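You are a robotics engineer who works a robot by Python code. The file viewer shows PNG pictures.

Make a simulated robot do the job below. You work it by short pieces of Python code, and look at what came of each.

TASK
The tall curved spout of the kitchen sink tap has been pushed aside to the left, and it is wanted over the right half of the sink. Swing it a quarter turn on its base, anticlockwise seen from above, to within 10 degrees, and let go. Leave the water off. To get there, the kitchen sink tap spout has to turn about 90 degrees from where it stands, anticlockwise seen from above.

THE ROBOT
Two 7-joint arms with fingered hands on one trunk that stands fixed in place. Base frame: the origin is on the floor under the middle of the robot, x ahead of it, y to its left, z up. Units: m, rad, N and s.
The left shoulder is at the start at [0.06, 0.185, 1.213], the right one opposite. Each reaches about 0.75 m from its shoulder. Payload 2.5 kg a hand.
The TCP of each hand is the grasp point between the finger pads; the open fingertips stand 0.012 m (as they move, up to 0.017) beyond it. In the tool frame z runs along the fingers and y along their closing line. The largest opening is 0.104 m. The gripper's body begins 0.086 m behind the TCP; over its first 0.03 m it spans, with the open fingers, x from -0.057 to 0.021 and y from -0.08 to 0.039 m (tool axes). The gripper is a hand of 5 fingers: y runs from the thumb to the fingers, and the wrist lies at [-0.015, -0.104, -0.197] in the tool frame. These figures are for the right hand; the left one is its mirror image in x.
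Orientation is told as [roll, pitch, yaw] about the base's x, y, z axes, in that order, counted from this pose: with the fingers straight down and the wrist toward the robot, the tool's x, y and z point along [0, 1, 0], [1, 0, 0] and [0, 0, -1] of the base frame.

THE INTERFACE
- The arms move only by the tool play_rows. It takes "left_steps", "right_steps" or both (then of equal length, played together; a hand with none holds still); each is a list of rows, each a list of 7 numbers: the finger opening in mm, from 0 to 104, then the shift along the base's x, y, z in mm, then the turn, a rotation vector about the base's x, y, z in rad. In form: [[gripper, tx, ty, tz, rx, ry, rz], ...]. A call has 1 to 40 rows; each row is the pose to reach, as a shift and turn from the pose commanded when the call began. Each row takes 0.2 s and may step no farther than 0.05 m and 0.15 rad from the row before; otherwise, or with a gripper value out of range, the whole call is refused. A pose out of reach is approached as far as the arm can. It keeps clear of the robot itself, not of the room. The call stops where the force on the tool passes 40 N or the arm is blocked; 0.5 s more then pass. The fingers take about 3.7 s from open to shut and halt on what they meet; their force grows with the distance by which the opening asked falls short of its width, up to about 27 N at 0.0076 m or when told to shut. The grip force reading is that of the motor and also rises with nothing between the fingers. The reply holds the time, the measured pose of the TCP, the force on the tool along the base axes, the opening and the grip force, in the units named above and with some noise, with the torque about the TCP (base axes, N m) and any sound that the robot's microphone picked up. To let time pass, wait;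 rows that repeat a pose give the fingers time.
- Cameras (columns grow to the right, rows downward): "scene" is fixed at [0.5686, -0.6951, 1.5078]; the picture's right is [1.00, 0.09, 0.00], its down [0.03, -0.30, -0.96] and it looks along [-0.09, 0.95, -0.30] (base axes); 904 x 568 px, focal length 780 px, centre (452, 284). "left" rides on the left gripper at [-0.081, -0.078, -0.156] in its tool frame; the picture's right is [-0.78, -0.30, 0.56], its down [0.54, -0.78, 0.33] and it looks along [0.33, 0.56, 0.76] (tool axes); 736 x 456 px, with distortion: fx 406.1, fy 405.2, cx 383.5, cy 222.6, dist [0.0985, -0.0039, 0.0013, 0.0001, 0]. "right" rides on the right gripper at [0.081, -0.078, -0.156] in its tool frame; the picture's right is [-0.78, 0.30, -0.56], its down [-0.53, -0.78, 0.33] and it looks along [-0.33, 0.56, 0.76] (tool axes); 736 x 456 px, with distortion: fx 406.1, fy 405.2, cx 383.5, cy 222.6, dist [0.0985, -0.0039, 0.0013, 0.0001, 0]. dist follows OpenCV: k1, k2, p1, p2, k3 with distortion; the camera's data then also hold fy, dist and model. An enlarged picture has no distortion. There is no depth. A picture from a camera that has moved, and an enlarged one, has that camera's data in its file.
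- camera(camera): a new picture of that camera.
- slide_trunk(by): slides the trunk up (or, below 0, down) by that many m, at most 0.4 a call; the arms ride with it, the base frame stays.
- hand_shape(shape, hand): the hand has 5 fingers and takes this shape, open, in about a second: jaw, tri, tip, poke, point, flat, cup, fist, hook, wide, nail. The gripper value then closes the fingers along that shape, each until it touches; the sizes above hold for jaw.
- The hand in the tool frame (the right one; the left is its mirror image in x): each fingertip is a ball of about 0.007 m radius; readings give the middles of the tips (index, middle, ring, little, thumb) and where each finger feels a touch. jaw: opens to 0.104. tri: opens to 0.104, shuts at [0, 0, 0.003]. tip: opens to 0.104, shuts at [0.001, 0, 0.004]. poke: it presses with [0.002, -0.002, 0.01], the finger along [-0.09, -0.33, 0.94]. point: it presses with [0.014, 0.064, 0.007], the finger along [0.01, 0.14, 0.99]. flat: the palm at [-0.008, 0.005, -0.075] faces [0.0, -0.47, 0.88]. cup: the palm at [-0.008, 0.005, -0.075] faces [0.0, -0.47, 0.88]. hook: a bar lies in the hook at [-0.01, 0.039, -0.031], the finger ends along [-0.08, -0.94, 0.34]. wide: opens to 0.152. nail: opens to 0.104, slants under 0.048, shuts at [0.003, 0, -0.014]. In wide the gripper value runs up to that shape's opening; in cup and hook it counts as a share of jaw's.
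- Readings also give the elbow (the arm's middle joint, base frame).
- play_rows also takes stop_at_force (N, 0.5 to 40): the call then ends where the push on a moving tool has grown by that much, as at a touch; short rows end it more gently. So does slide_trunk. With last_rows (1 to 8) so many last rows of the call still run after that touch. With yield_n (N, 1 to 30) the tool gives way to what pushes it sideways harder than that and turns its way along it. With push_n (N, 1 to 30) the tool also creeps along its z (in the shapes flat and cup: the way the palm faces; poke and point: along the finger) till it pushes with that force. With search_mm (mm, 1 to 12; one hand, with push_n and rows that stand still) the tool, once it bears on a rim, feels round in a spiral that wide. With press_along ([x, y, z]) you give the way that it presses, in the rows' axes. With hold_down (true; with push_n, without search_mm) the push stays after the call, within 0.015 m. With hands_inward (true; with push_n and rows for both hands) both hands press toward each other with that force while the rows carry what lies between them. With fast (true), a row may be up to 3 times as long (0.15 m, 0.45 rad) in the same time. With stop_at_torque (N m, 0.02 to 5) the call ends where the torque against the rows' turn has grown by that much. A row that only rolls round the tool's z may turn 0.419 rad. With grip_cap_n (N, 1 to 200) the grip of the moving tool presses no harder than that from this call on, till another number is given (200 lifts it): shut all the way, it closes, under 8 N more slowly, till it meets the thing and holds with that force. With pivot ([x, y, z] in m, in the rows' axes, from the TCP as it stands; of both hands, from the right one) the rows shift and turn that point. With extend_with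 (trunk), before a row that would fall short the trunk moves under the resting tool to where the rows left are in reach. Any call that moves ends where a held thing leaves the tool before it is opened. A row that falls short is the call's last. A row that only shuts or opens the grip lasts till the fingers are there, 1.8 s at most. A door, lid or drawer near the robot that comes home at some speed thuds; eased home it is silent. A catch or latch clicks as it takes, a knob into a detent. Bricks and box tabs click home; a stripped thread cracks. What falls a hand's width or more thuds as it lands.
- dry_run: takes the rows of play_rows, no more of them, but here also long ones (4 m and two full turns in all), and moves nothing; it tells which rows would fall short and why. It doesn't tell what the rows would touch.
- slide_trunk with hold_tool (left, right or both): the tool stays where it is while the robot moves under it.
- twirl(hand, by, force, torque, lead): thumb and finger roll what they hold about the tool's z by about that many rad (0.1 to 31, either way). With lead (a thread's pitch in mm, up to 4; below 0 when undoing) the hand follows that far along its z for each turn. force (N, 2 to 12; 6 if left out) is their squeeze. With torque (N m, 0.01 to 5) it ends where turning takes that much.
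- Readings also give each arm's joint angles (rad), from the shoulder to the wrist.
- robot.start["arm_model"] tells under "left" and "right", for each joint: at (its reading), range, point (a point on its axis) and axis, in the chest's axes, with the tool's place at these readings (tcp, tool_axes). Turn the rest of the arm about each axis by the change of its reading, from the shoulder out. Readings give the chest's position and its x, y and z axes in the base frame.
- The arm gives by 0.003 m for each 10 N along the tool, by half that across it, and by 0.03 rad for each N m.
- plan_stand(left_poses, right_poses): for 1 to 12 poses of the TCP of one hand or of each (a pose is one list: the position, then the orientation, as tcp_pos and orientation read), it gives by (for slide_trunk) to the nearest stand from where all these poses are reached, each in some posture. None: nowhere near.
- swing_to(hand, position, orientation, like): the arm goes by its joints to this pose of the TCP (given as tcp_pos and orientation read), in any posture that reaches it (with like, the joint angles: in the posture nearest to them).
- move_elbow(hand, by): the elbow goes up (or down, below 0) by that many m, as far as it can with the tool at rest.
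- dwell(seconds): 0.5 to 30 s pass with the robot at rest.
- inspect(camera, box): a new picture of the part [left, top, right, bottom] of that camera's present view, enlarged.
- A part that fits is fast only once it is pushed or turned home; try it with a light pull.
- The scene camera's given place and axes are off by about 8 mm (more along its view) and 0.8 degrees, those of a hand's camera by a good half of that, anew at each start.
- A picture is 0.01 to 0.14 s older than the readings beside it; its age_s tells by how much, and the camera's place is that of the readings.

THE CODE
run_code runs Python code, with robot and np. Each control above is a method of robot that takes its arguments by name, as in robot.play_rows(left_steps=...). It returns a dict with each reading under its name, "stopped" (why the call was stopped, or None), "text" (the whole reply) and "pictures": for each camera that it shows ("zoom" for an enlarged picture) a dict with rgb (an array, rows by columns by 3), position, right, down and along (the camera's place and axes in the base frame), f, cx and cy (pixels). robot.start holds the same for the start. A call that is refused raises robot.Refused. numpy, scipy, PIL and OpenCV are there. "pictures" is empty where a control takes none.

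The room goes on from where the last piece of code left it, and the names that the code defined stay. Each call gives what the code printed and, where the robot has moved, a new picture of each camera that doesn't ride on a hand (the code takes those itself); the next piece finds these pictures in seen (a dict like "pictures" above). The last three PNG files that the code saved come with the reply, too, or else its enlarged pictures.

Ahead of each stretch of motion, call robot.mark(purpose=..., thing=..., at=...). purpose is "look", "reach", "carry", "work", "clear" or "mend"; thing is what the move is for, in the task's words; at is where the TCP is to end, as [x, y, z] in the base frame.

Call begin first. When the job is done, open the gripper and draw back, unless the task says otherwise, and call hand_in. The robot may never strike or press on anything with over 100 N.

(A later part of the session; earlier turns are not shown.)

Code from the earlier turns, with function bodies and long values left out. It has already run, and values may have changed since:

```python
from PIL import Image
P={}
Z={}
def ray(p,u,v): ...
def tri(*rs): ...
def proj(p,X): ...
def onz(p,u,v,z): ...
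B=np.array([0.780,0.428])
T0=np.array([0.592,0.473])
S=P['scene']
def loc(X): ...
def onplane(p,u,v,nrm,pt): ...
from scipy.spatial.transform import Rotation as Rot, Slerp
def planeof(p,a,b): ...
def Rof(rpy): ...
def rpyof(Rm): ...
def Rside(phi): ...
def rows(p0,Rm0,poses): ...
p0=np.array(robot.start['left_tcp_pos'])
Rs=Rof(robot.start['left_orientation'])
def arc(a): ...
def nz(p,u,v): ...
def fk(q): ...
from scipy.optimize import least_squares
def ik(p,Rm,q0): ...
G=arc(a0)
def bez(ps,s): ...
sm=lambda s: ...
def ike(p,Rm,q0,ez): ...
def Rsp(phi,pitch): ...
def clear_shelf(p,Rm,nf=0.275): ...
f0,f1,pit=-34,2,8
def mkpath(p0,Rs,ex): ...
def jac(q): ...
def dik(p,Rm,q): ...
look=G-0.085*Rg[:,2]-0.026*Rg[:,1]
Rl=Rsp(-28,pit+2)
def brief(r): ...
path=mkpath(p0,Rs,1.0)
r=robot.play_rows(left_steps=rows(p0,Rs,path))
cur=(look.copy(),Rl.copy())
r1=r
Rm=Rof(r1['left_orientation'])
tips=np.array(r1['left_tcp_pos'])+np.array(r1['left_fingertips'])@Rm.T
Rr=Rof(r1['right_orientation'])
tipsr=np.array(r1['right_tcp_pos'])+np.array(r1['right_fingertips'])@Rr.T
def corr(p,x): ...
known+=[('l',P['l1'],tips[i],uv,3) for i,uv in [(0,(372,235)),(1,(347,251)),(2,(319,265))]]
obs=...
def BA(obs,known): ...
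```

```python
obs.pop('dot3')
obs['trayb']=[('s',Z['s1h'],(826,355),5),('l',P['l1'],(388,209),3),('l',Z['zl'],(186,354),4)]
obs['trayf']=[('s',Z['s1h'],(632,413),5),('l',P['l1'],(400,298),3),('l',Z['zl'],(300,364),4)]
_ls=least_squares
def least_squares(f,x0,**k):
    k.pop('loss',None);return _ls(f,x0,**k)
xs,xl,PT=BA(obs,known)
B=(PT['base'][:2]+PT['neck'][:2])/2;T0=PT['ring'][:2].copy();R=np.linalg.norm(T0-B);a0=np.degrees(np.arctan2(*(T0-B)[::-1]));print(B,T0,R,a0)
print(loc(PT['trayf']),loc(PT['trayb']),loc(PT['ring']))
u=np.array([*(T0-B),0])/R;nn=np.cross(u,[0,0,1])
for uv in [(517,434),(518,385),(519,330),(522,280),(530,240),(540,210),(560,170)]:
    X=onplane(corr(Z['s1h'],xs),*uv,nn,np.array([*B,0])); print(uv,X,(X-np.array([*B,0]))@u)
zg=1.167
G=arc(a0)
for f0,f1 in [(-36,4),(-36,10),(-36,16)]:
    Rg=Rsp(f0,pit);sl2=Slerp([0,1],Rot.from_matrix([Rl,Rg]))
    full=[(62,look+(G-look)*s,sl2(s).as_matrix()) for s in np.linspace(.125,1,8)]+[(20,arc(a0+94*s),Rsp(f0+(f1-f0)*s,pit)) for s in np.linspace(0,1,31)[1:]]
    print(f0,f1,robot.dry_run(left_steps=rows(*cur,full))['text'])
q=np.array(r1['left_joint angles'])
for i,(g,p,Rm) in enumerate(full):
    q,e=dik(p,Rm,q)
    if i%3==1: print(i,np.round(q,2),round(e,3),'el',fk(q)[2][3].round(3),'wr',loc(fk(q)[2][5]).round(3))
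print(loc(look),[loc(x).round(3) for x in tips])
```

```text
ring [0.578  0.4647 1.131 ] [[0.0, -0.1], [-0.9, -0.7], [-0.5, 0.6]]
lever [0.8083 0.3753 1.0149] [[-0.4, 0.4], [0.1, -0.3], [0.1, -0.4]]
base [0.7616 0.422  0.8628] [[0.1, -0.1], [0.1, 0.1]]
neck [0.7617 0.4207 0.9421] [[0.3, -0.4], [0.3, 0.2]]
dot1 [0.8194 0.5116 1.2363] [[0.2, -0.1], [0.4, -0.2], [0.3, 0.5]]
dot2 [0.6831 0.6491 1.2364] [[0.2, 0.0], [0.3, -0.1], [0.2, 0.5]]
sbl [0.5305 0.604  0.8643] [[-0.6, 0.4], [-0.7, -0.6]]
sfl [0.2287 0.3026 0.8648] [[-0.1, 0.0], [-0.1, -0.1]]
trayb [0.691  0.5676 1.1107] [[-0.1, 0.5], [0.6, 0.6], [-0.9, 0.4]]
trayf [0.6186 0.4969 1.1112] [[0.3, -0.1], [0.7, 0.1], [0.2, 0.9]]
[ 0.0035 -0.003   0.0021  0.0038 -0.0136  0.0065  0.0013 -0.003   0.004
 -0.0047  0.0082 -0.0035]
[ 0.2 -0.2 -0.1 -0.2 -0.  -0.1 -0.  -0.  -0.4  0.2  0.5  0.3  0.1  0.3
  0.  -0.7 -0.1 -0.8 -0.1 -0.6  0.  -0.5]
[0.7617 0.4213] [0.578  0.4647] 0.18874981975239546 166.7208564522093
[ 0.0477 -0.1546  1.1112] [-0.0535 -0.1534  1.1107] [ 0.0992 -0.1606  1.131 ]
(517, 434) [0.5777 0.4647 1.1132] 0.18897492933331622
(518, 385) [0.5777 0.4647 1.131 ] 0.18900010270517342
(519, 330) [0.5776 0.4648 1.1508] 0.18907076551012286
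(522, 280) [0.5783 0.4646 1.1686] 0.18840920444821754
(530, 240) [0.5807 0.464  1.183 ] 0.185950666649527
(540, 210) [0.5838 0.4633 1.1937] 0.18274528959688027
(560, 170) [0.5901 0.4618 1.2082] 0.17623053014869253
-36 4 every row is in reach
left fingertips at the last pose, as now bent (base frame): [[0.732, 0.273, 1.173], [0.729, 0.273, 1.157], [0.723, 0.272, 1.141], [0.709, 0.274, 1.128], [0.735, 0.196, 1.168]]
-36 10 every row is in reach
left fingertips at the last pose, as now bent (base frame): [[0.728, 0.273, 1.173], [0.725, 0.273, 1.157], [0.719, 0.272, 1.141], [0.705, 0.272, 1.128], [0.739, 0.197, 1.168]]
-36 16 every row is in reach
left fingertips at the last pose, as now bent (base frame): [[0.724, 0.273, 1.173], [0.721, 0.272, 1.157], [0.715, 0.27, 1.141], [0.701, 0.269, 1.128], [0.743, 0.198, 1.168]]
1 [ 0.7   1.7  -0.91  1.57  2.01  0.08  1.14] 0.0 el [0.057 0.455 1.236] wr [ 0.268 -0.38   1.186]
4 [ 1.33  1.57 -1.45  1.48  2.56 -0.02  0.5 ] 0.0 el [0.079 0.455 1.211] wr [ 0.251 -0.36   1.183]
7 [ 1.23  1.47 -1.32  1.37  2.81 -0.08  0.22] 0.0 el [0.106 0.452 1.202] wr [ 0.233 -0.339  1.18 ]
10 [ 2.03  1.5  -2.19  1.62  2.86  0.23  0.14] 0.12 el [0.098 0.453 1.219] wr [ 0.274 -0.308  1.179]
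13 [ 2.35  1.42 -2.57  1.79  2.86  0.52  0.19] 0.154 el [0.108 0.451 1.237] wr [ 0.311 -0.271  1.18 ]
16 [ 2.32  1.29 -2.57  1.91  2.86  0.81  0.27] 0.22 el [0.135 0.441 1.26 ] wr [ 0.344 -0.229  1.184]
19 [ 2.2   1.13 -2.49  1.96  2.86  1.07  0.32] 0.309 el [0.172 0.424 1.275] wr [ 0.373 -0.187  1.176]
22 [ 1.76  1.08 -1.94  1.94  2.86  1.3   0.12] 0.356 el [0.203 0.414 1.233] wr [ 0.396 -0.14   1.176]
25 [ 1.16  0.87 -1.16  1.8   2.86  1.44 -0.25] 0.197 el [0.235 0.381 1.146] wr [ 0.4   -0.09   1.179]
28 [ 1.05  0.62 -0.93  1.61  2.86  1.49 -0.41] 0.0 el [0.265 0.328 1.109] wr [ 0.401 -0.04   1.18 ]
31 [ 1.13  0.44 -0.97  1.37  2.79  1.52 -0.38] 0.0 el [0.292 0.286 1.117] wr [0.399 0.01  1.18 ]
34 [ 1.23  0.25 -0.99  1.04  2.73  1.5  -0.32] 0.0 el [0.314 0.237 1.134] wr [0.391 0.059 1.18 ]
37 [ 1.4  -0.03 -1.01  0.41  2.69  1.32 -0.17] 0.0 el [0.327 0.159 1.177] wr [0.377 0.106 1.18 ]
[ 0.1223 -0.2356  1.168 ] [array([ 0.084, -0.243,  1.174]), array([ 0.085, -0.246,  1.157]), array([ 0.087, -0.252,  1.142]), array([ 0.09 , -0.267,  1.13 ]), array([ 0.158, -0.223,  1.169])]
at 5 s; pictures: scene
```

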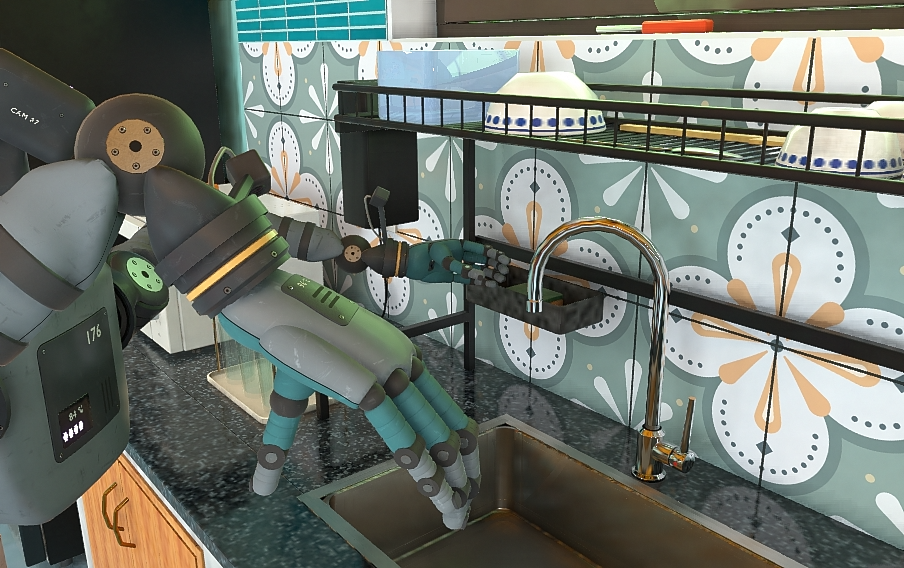

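```python
zg=1.169;G=arc(a0);f0,f1=-36,10
Rg=Rsp(f0,pit);sl2=Slerp([0,1],Rot.from_matrix([Rl,Rg]))
N=9
path=[(62-12*i/N,bez([look,G-0.045*Rg[:,2],G],sm(i/N)),sl2(sm(i/N)).as_matrix()) for i in range(1,N+1)]
robot.mark(purpose="reach",thing="kitchen sink tap spout",at=G.tolist())
r=robot.play_rows(left_steps=rows(*cur,path));brief(r)
cur=(G.copy(),Rg.copy())
P['l2']=robot.camera(camera='left')['pictures']['left'];Image.fromarray(P['l2']['rgb']).save('a.png')
if r['stopped'] is None and np.linalg.norm(r['left_wrist_force'])<3:
    r=robot.play_rows(left_steps=[[0,0,0,0,0,0,0]]*2,grip_cap_n=10);brief(r)
r2=r
Z['l3']=robot.inspect(camera='left',box=[240,190,560,400])['pictures']['zoom'];Image.fromarray(Z['l3']['rgb']).save('b.png')
Z['s3']=robot.inspect(camera='scene',box=[440,215,640,340])['pictures']['zoom'];Image.fromarray(Z['s3']['rgb']).save('c.png')
```

```text
stopped None
t 8.4
left_tcp_pos [0.5771, 0.465, 1.169]
left_orientation [-1.425, 0.004, 0.946]
left_wrist_force [0.4, -0.4, 0.0]
left_moment [0.0, 0.0, -0.01]
left_width 0.0506
left_grasp_force 0.0
left_fingertips [[-0.0064, 0.0316, 0.0035], [0.0107, 0.0333, 0.0038], [0.0278, 0.0317, -0.0006], [0.0431, 0.0346, -0.0119], [-0.0005, -0.0335, 0.0022]]
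left_joint angles [1.086, 1.489, -1.148, 1.412, 2.402, -0.073, 0.621]
left_elbow [0.0988, 0.4511, 1.2026]
chest position [0.0025, 0.0012, 1.2136]
stopped None
t 10.4
left_tcp_pos [0.5771, 0.4652, 1.1693]
left_orientation [-1.425, 0.002, 0.946]
left_wrist_force [0.9, 0.4, -0.2]
left_moment [0.05, -0.05, 0.03]
left_width 0.0192
left_grasp_force 10.4
left_fingertips [[-0.0052, 0.0159, 0.0044], [0.0103, 0.0157, 0.0038], [0.0278, 0.0154, 0.0007], [0.0434, 0.0128, -0.0131], [0.0001, -0.0183, 0.0037]]
left_joint angles [1.084, 1.491, -1.145, 1.414, 2.402, -0.072, 0.62]
left_elbow [0.0992, 0.4517, 1.2022]
chest position [0.0036, 0.001, 1.2139]
left_touch: [[-0.0065, 0.0111, 0.0028], [0.0113, 0.0108, 0.004], [0.028, 0.0093, 0.0015], -, [-0.0004, -0.0123, 0.003]]
at 10 s; pictures: scene, a.png, b.png, c.png
```

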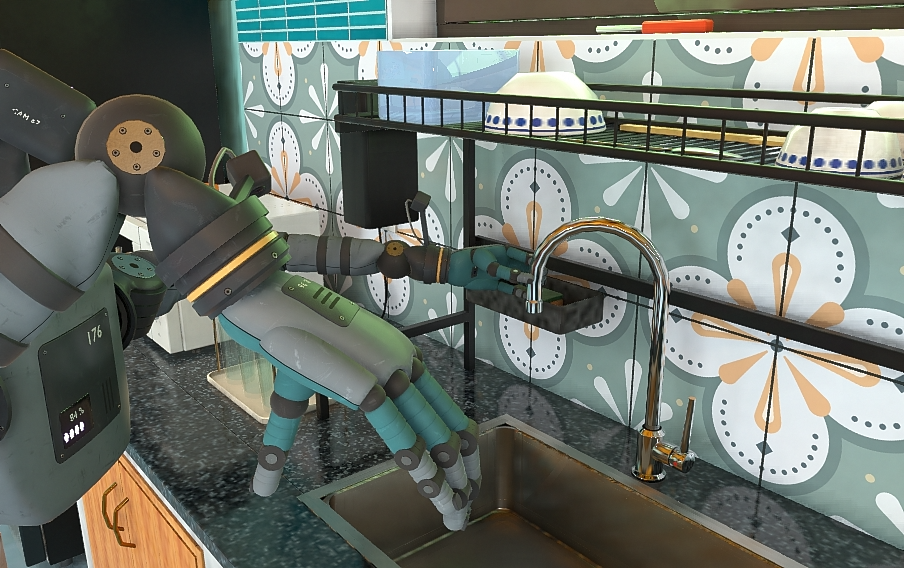

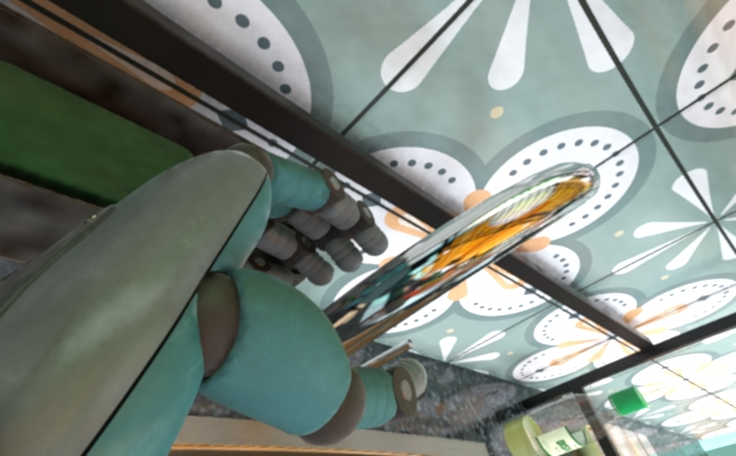

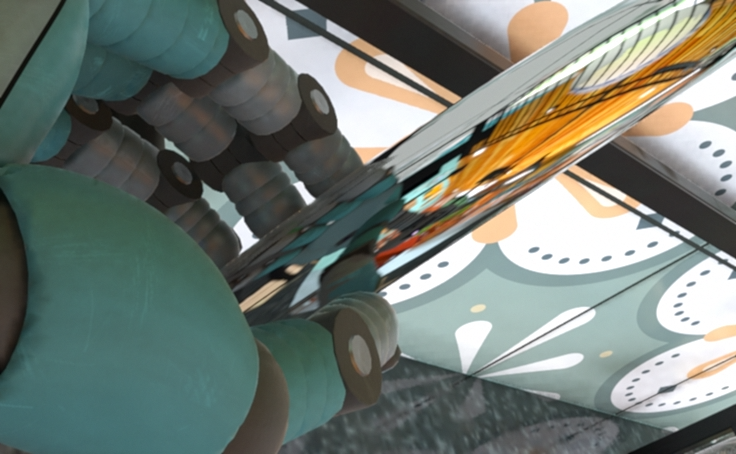

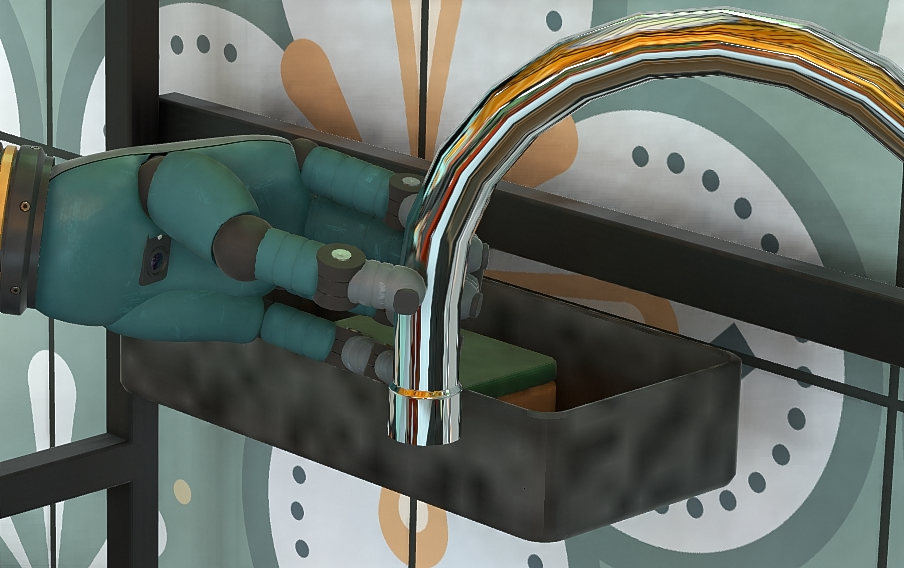

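```python
N=40
ss=np.r_[.4,.8,np.ones(N-4),.8,.4].cumsum();ss/=ss[-1]
path=[(0,arc(a0+91*s),Rsp(f0+(f1-f0)*s,pit)) for s in ss]
rw=rows(*cur,path)
d=robot.dry_run(left_steps=rw)['text'];print(d)
if d.startswith('every row'):
    robot.mark(purpose="work",thing="kitchen sink tap spout",at=path[-1][1].tolist())
    r=robot.play_rows(left_steps=rw,stop_at_force=12);brief(r);r3=r
    if r['stopped'] is None: cur=(path[-1][1].copy(),path[-1][2].copy())
    P['l4']=robot.camera(camera='left')['pictures']['left'];Image.fromarray(P['l4']['rgb']).save('a.png')
    Z['s4']=robot.inspect(camera='scene',box=[520,200,780,500])['pictures']['zoom'];Image.fromarray(Z['s4']['rgb']).save('b.png')
```

```text
every row is in reach
left fingertips at the last pose, as now bent (base frame): [[0.722, 0.253, 1.175], [0.72, 0.253, 1.159], [0.713, 0.251, 1.142], [0.7, 0.246, 1.129], [0.726, 0.219, 1.17]]
stopped None
t 24.3
left_tcp_pos [0.7197, 0.2356, 1.1714]
left_orientation [-1.43, -0.001, 1.745]
left_wrist_force [-0.7, -1.0, 0.2]
left_moment [-0.01, 0.02, -0.02]
left_width 0.0138
left_grasp_force 5.2
left_fingertips [[-0.0061, 0.0111, 0.0028], [0.0108, 0.0108, 0.0024], [0.0269, 0.0125, 0.0002], [0.042, 0.0096, -0.0118], [0.0004, -0.012, 0.0019]]
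left_joint angles [1.134, 0.072, -0.579, 0.932, -0.766, -1.321, 2.665]
left_elbow [0.3106, 0.192, 1.1163]
chest position [0.0058, -0.0011, 1.2129]
left_touch: [-, -, -, -, [0.0003, -0.0078, 0.0072]]
at 24 s; pictures: scene, a.png, b.png
```

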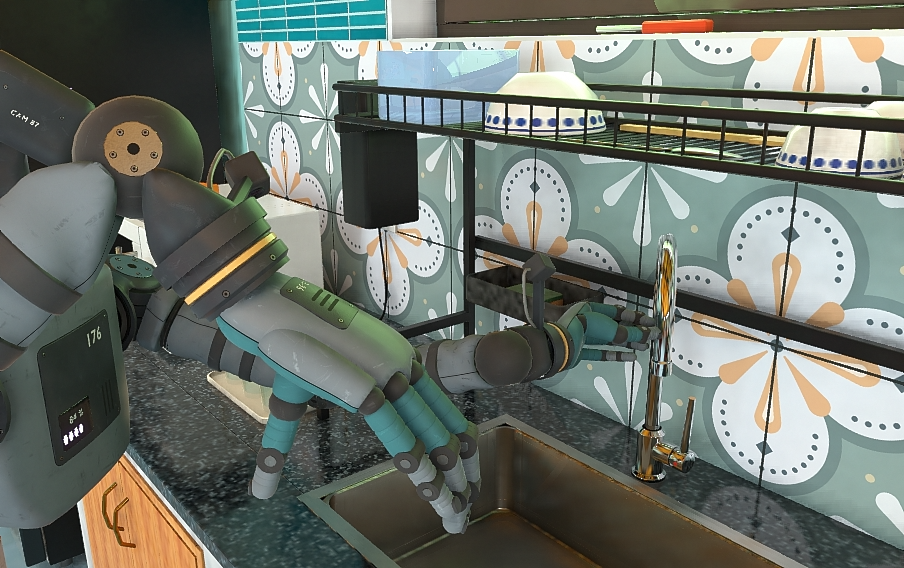

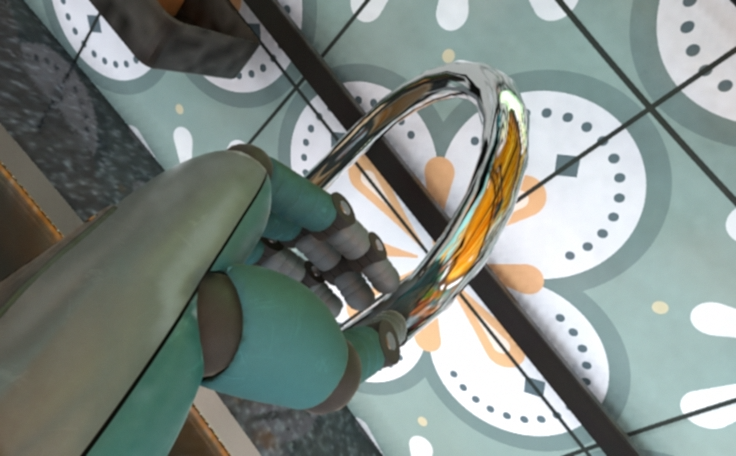

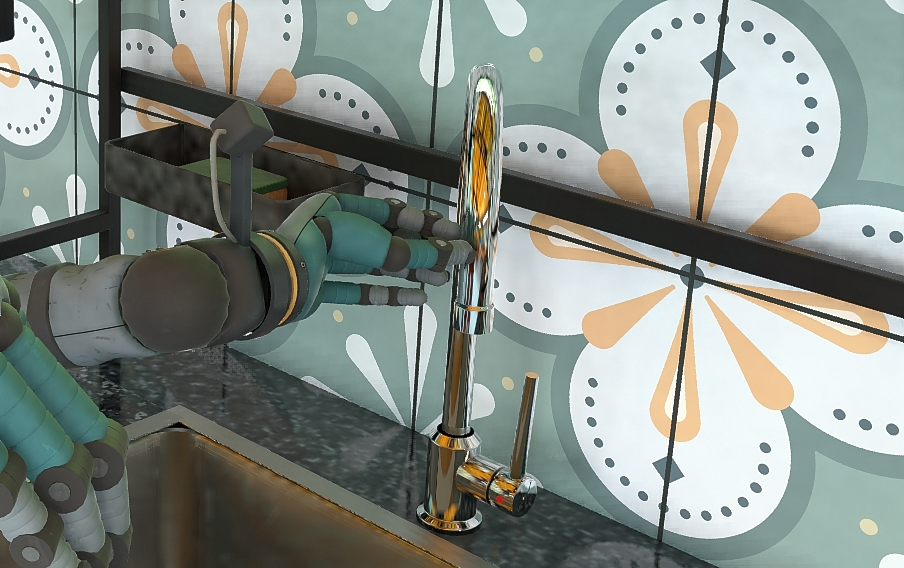

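```python
Z['s5']=robot.inspect(camera='scene',box=[585,300,745,400])['pictures']['zoom'];Image.fromarray(Z['s5']['rgb']).save('a.png')
def ringat(a): return np.array([*arc(a0+a)[:2],PT['ring'][2]])
for a in [80,85,90,95,100]: print(a,proj(corr(Z['s4'],xs),ringat(a)),proj(corr(Z['s5'],xs),ringat(a)))
X=onz(corr(Z['s4'],xs),473,305,PT['ring'][2]);print(X,np.linalg.norm(X[:2]-B),(np.degrees(np.arctan2(*(X[:2]-B)[::-1]))-a0)%360)
r=robot.camera(camera='left');print(r['text'][:900])
```

```text
80 [[396.5094 293.0265]] [[201.6905 311.0657]]
85 [[420.8608 297.0173]] [[274.3606 322.975 ]]
90 [[445.9811 300.2975]] [[349.3253 332.764 ]]
95 [[471.593  302.8164]] [[425.7571 340.281 ]]
100 [[497.4037 304.5339]] [[502.782  345.4064]]
[0.7348 0.2309 1.131 ] 0.19231284424486603 95.25886425400785
taken
at 24 s; pictures: a.png
```

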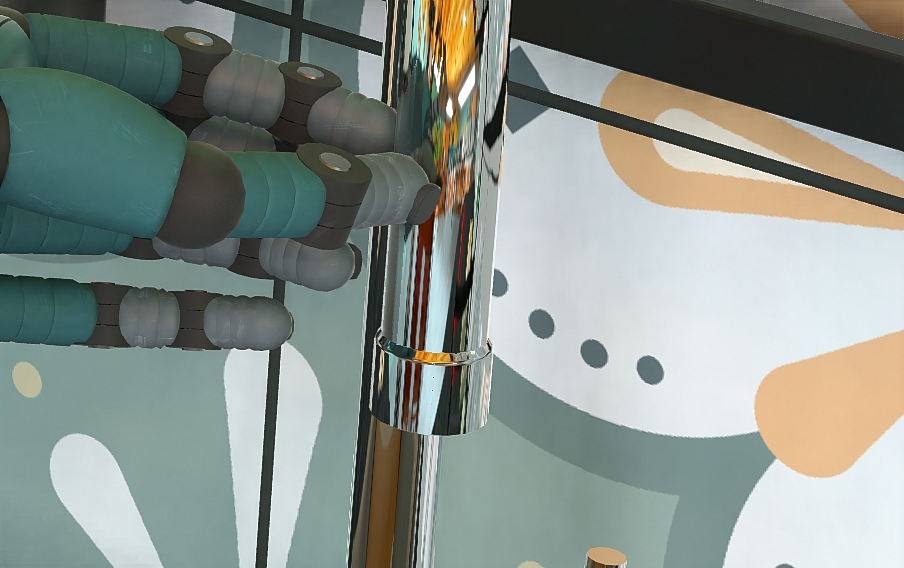

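```python
pc,Rc=cur
end=pc+np.array([-0.16,-0.005,0.015]);Re=Rsp(-8,12)
sl3=Slerp([0,1],Rot.from_matrix([Rc,Re]))
N=12
path=[(30,pc,Rc)]+[(min(80,30+7*i),bez([pc,pc-0.07*Rc[:,2],end],sm(i/N)),sl3(sm(i/N)**2).as_matrix()) for i in range(1,N+1)]
rw=rows(*cur,path)
d=robot.dry_run(left_steps=rw)['text'];print(d)
if d.startswith('every row'):
    robot.mark(purpose="clear",thing="kitchen sink tap spout",at=end.tolist())
    r=robot.play_rows(left_steps=rw);brief(r);cur=(end,Re)
    P['l6']=robot.camera(camera='left')['pictures']['left'];Image.fromarray(P['l6']['rgb']).save('a.png')
    Z['s6']=robot.inspect(camera='scene',box=[520,200,780,500])['pictures']['zoom'];Image.fromarray(Z['s6']['rgb']).save('b.png')
    for a in [90,95,100]: print(a,proj(corr(Z['s6'],xs),ringat(a)),proj(corr(P['l6'],xl),ringat(a)))
    print('lever',proj(corr(Z['s6'],xs),PT['lever']))
```

```text
every row is in reach
left fingertips at the last pose, as now bent (base frame): [[0.566, 0.242, 1.19], [0.562, 0.242, 1.174], [0.556, 0.245, 1.159], [0.541, 0.244, 1.146], [0.56, 0.221, 1.185]]
stopped None
t 28.4
left_tcp_pos [0.5597, 0.233, 1.1847]
left_orientation [-1.361, -0.002, 1.433]
left_wrist_force [-0.2, -0.1, -0.9]
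left_moment [-0.03, -0.04, 0.01]
left_width 0.0809
left_grasp_force 0.0
left_fingertips [[-0.0055, 0.0463, 0.0038], [0.0112, 0.0481, 0.0038], [0.0273, 0.0473, -0.0002], [0.0434, 0.0477, -0.0145], [0.001, -0.0478, 0.0032]]
left_joint angles [0.67, 0.435, -0.422, 2.138, -0.394, -1.62, 2.169]
left_elbow [0.2299, 0.2915, 1.0319]
chest position [0.0043, -0.0007, 1.2136]
90 [[445.9811 300.2975]] [[461.2885 323.4582]]
95 [[471.593  302.8164]] [[473.0423 325.3911]]
100 [[497.4037 304.5339]] [[483.3779 325.6662]]
lever [[531.69   375.4037]]
at 28 s; pictures: scene, a.png, b.png
```

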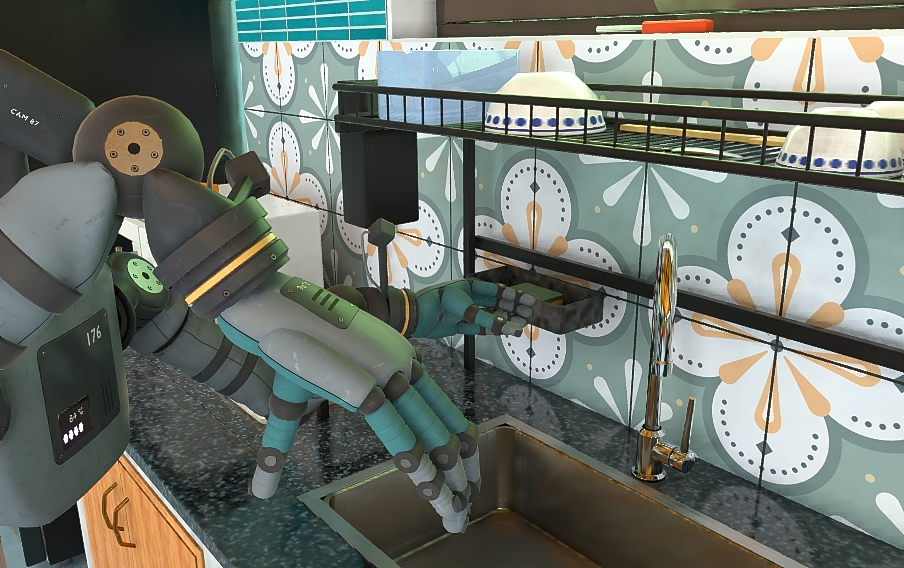

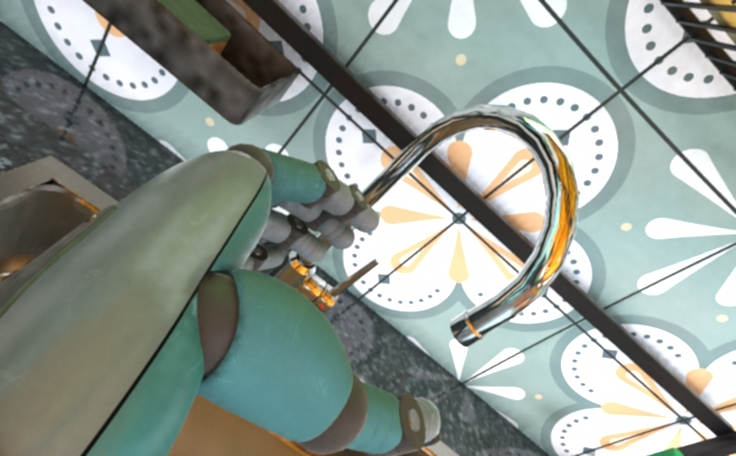

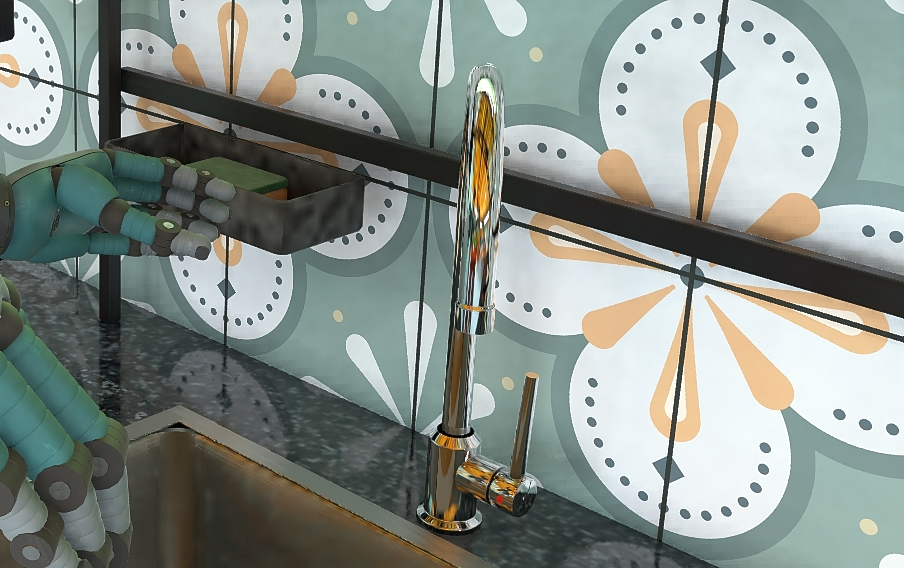

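Request:
hand_in()

```text
Handed in.
```

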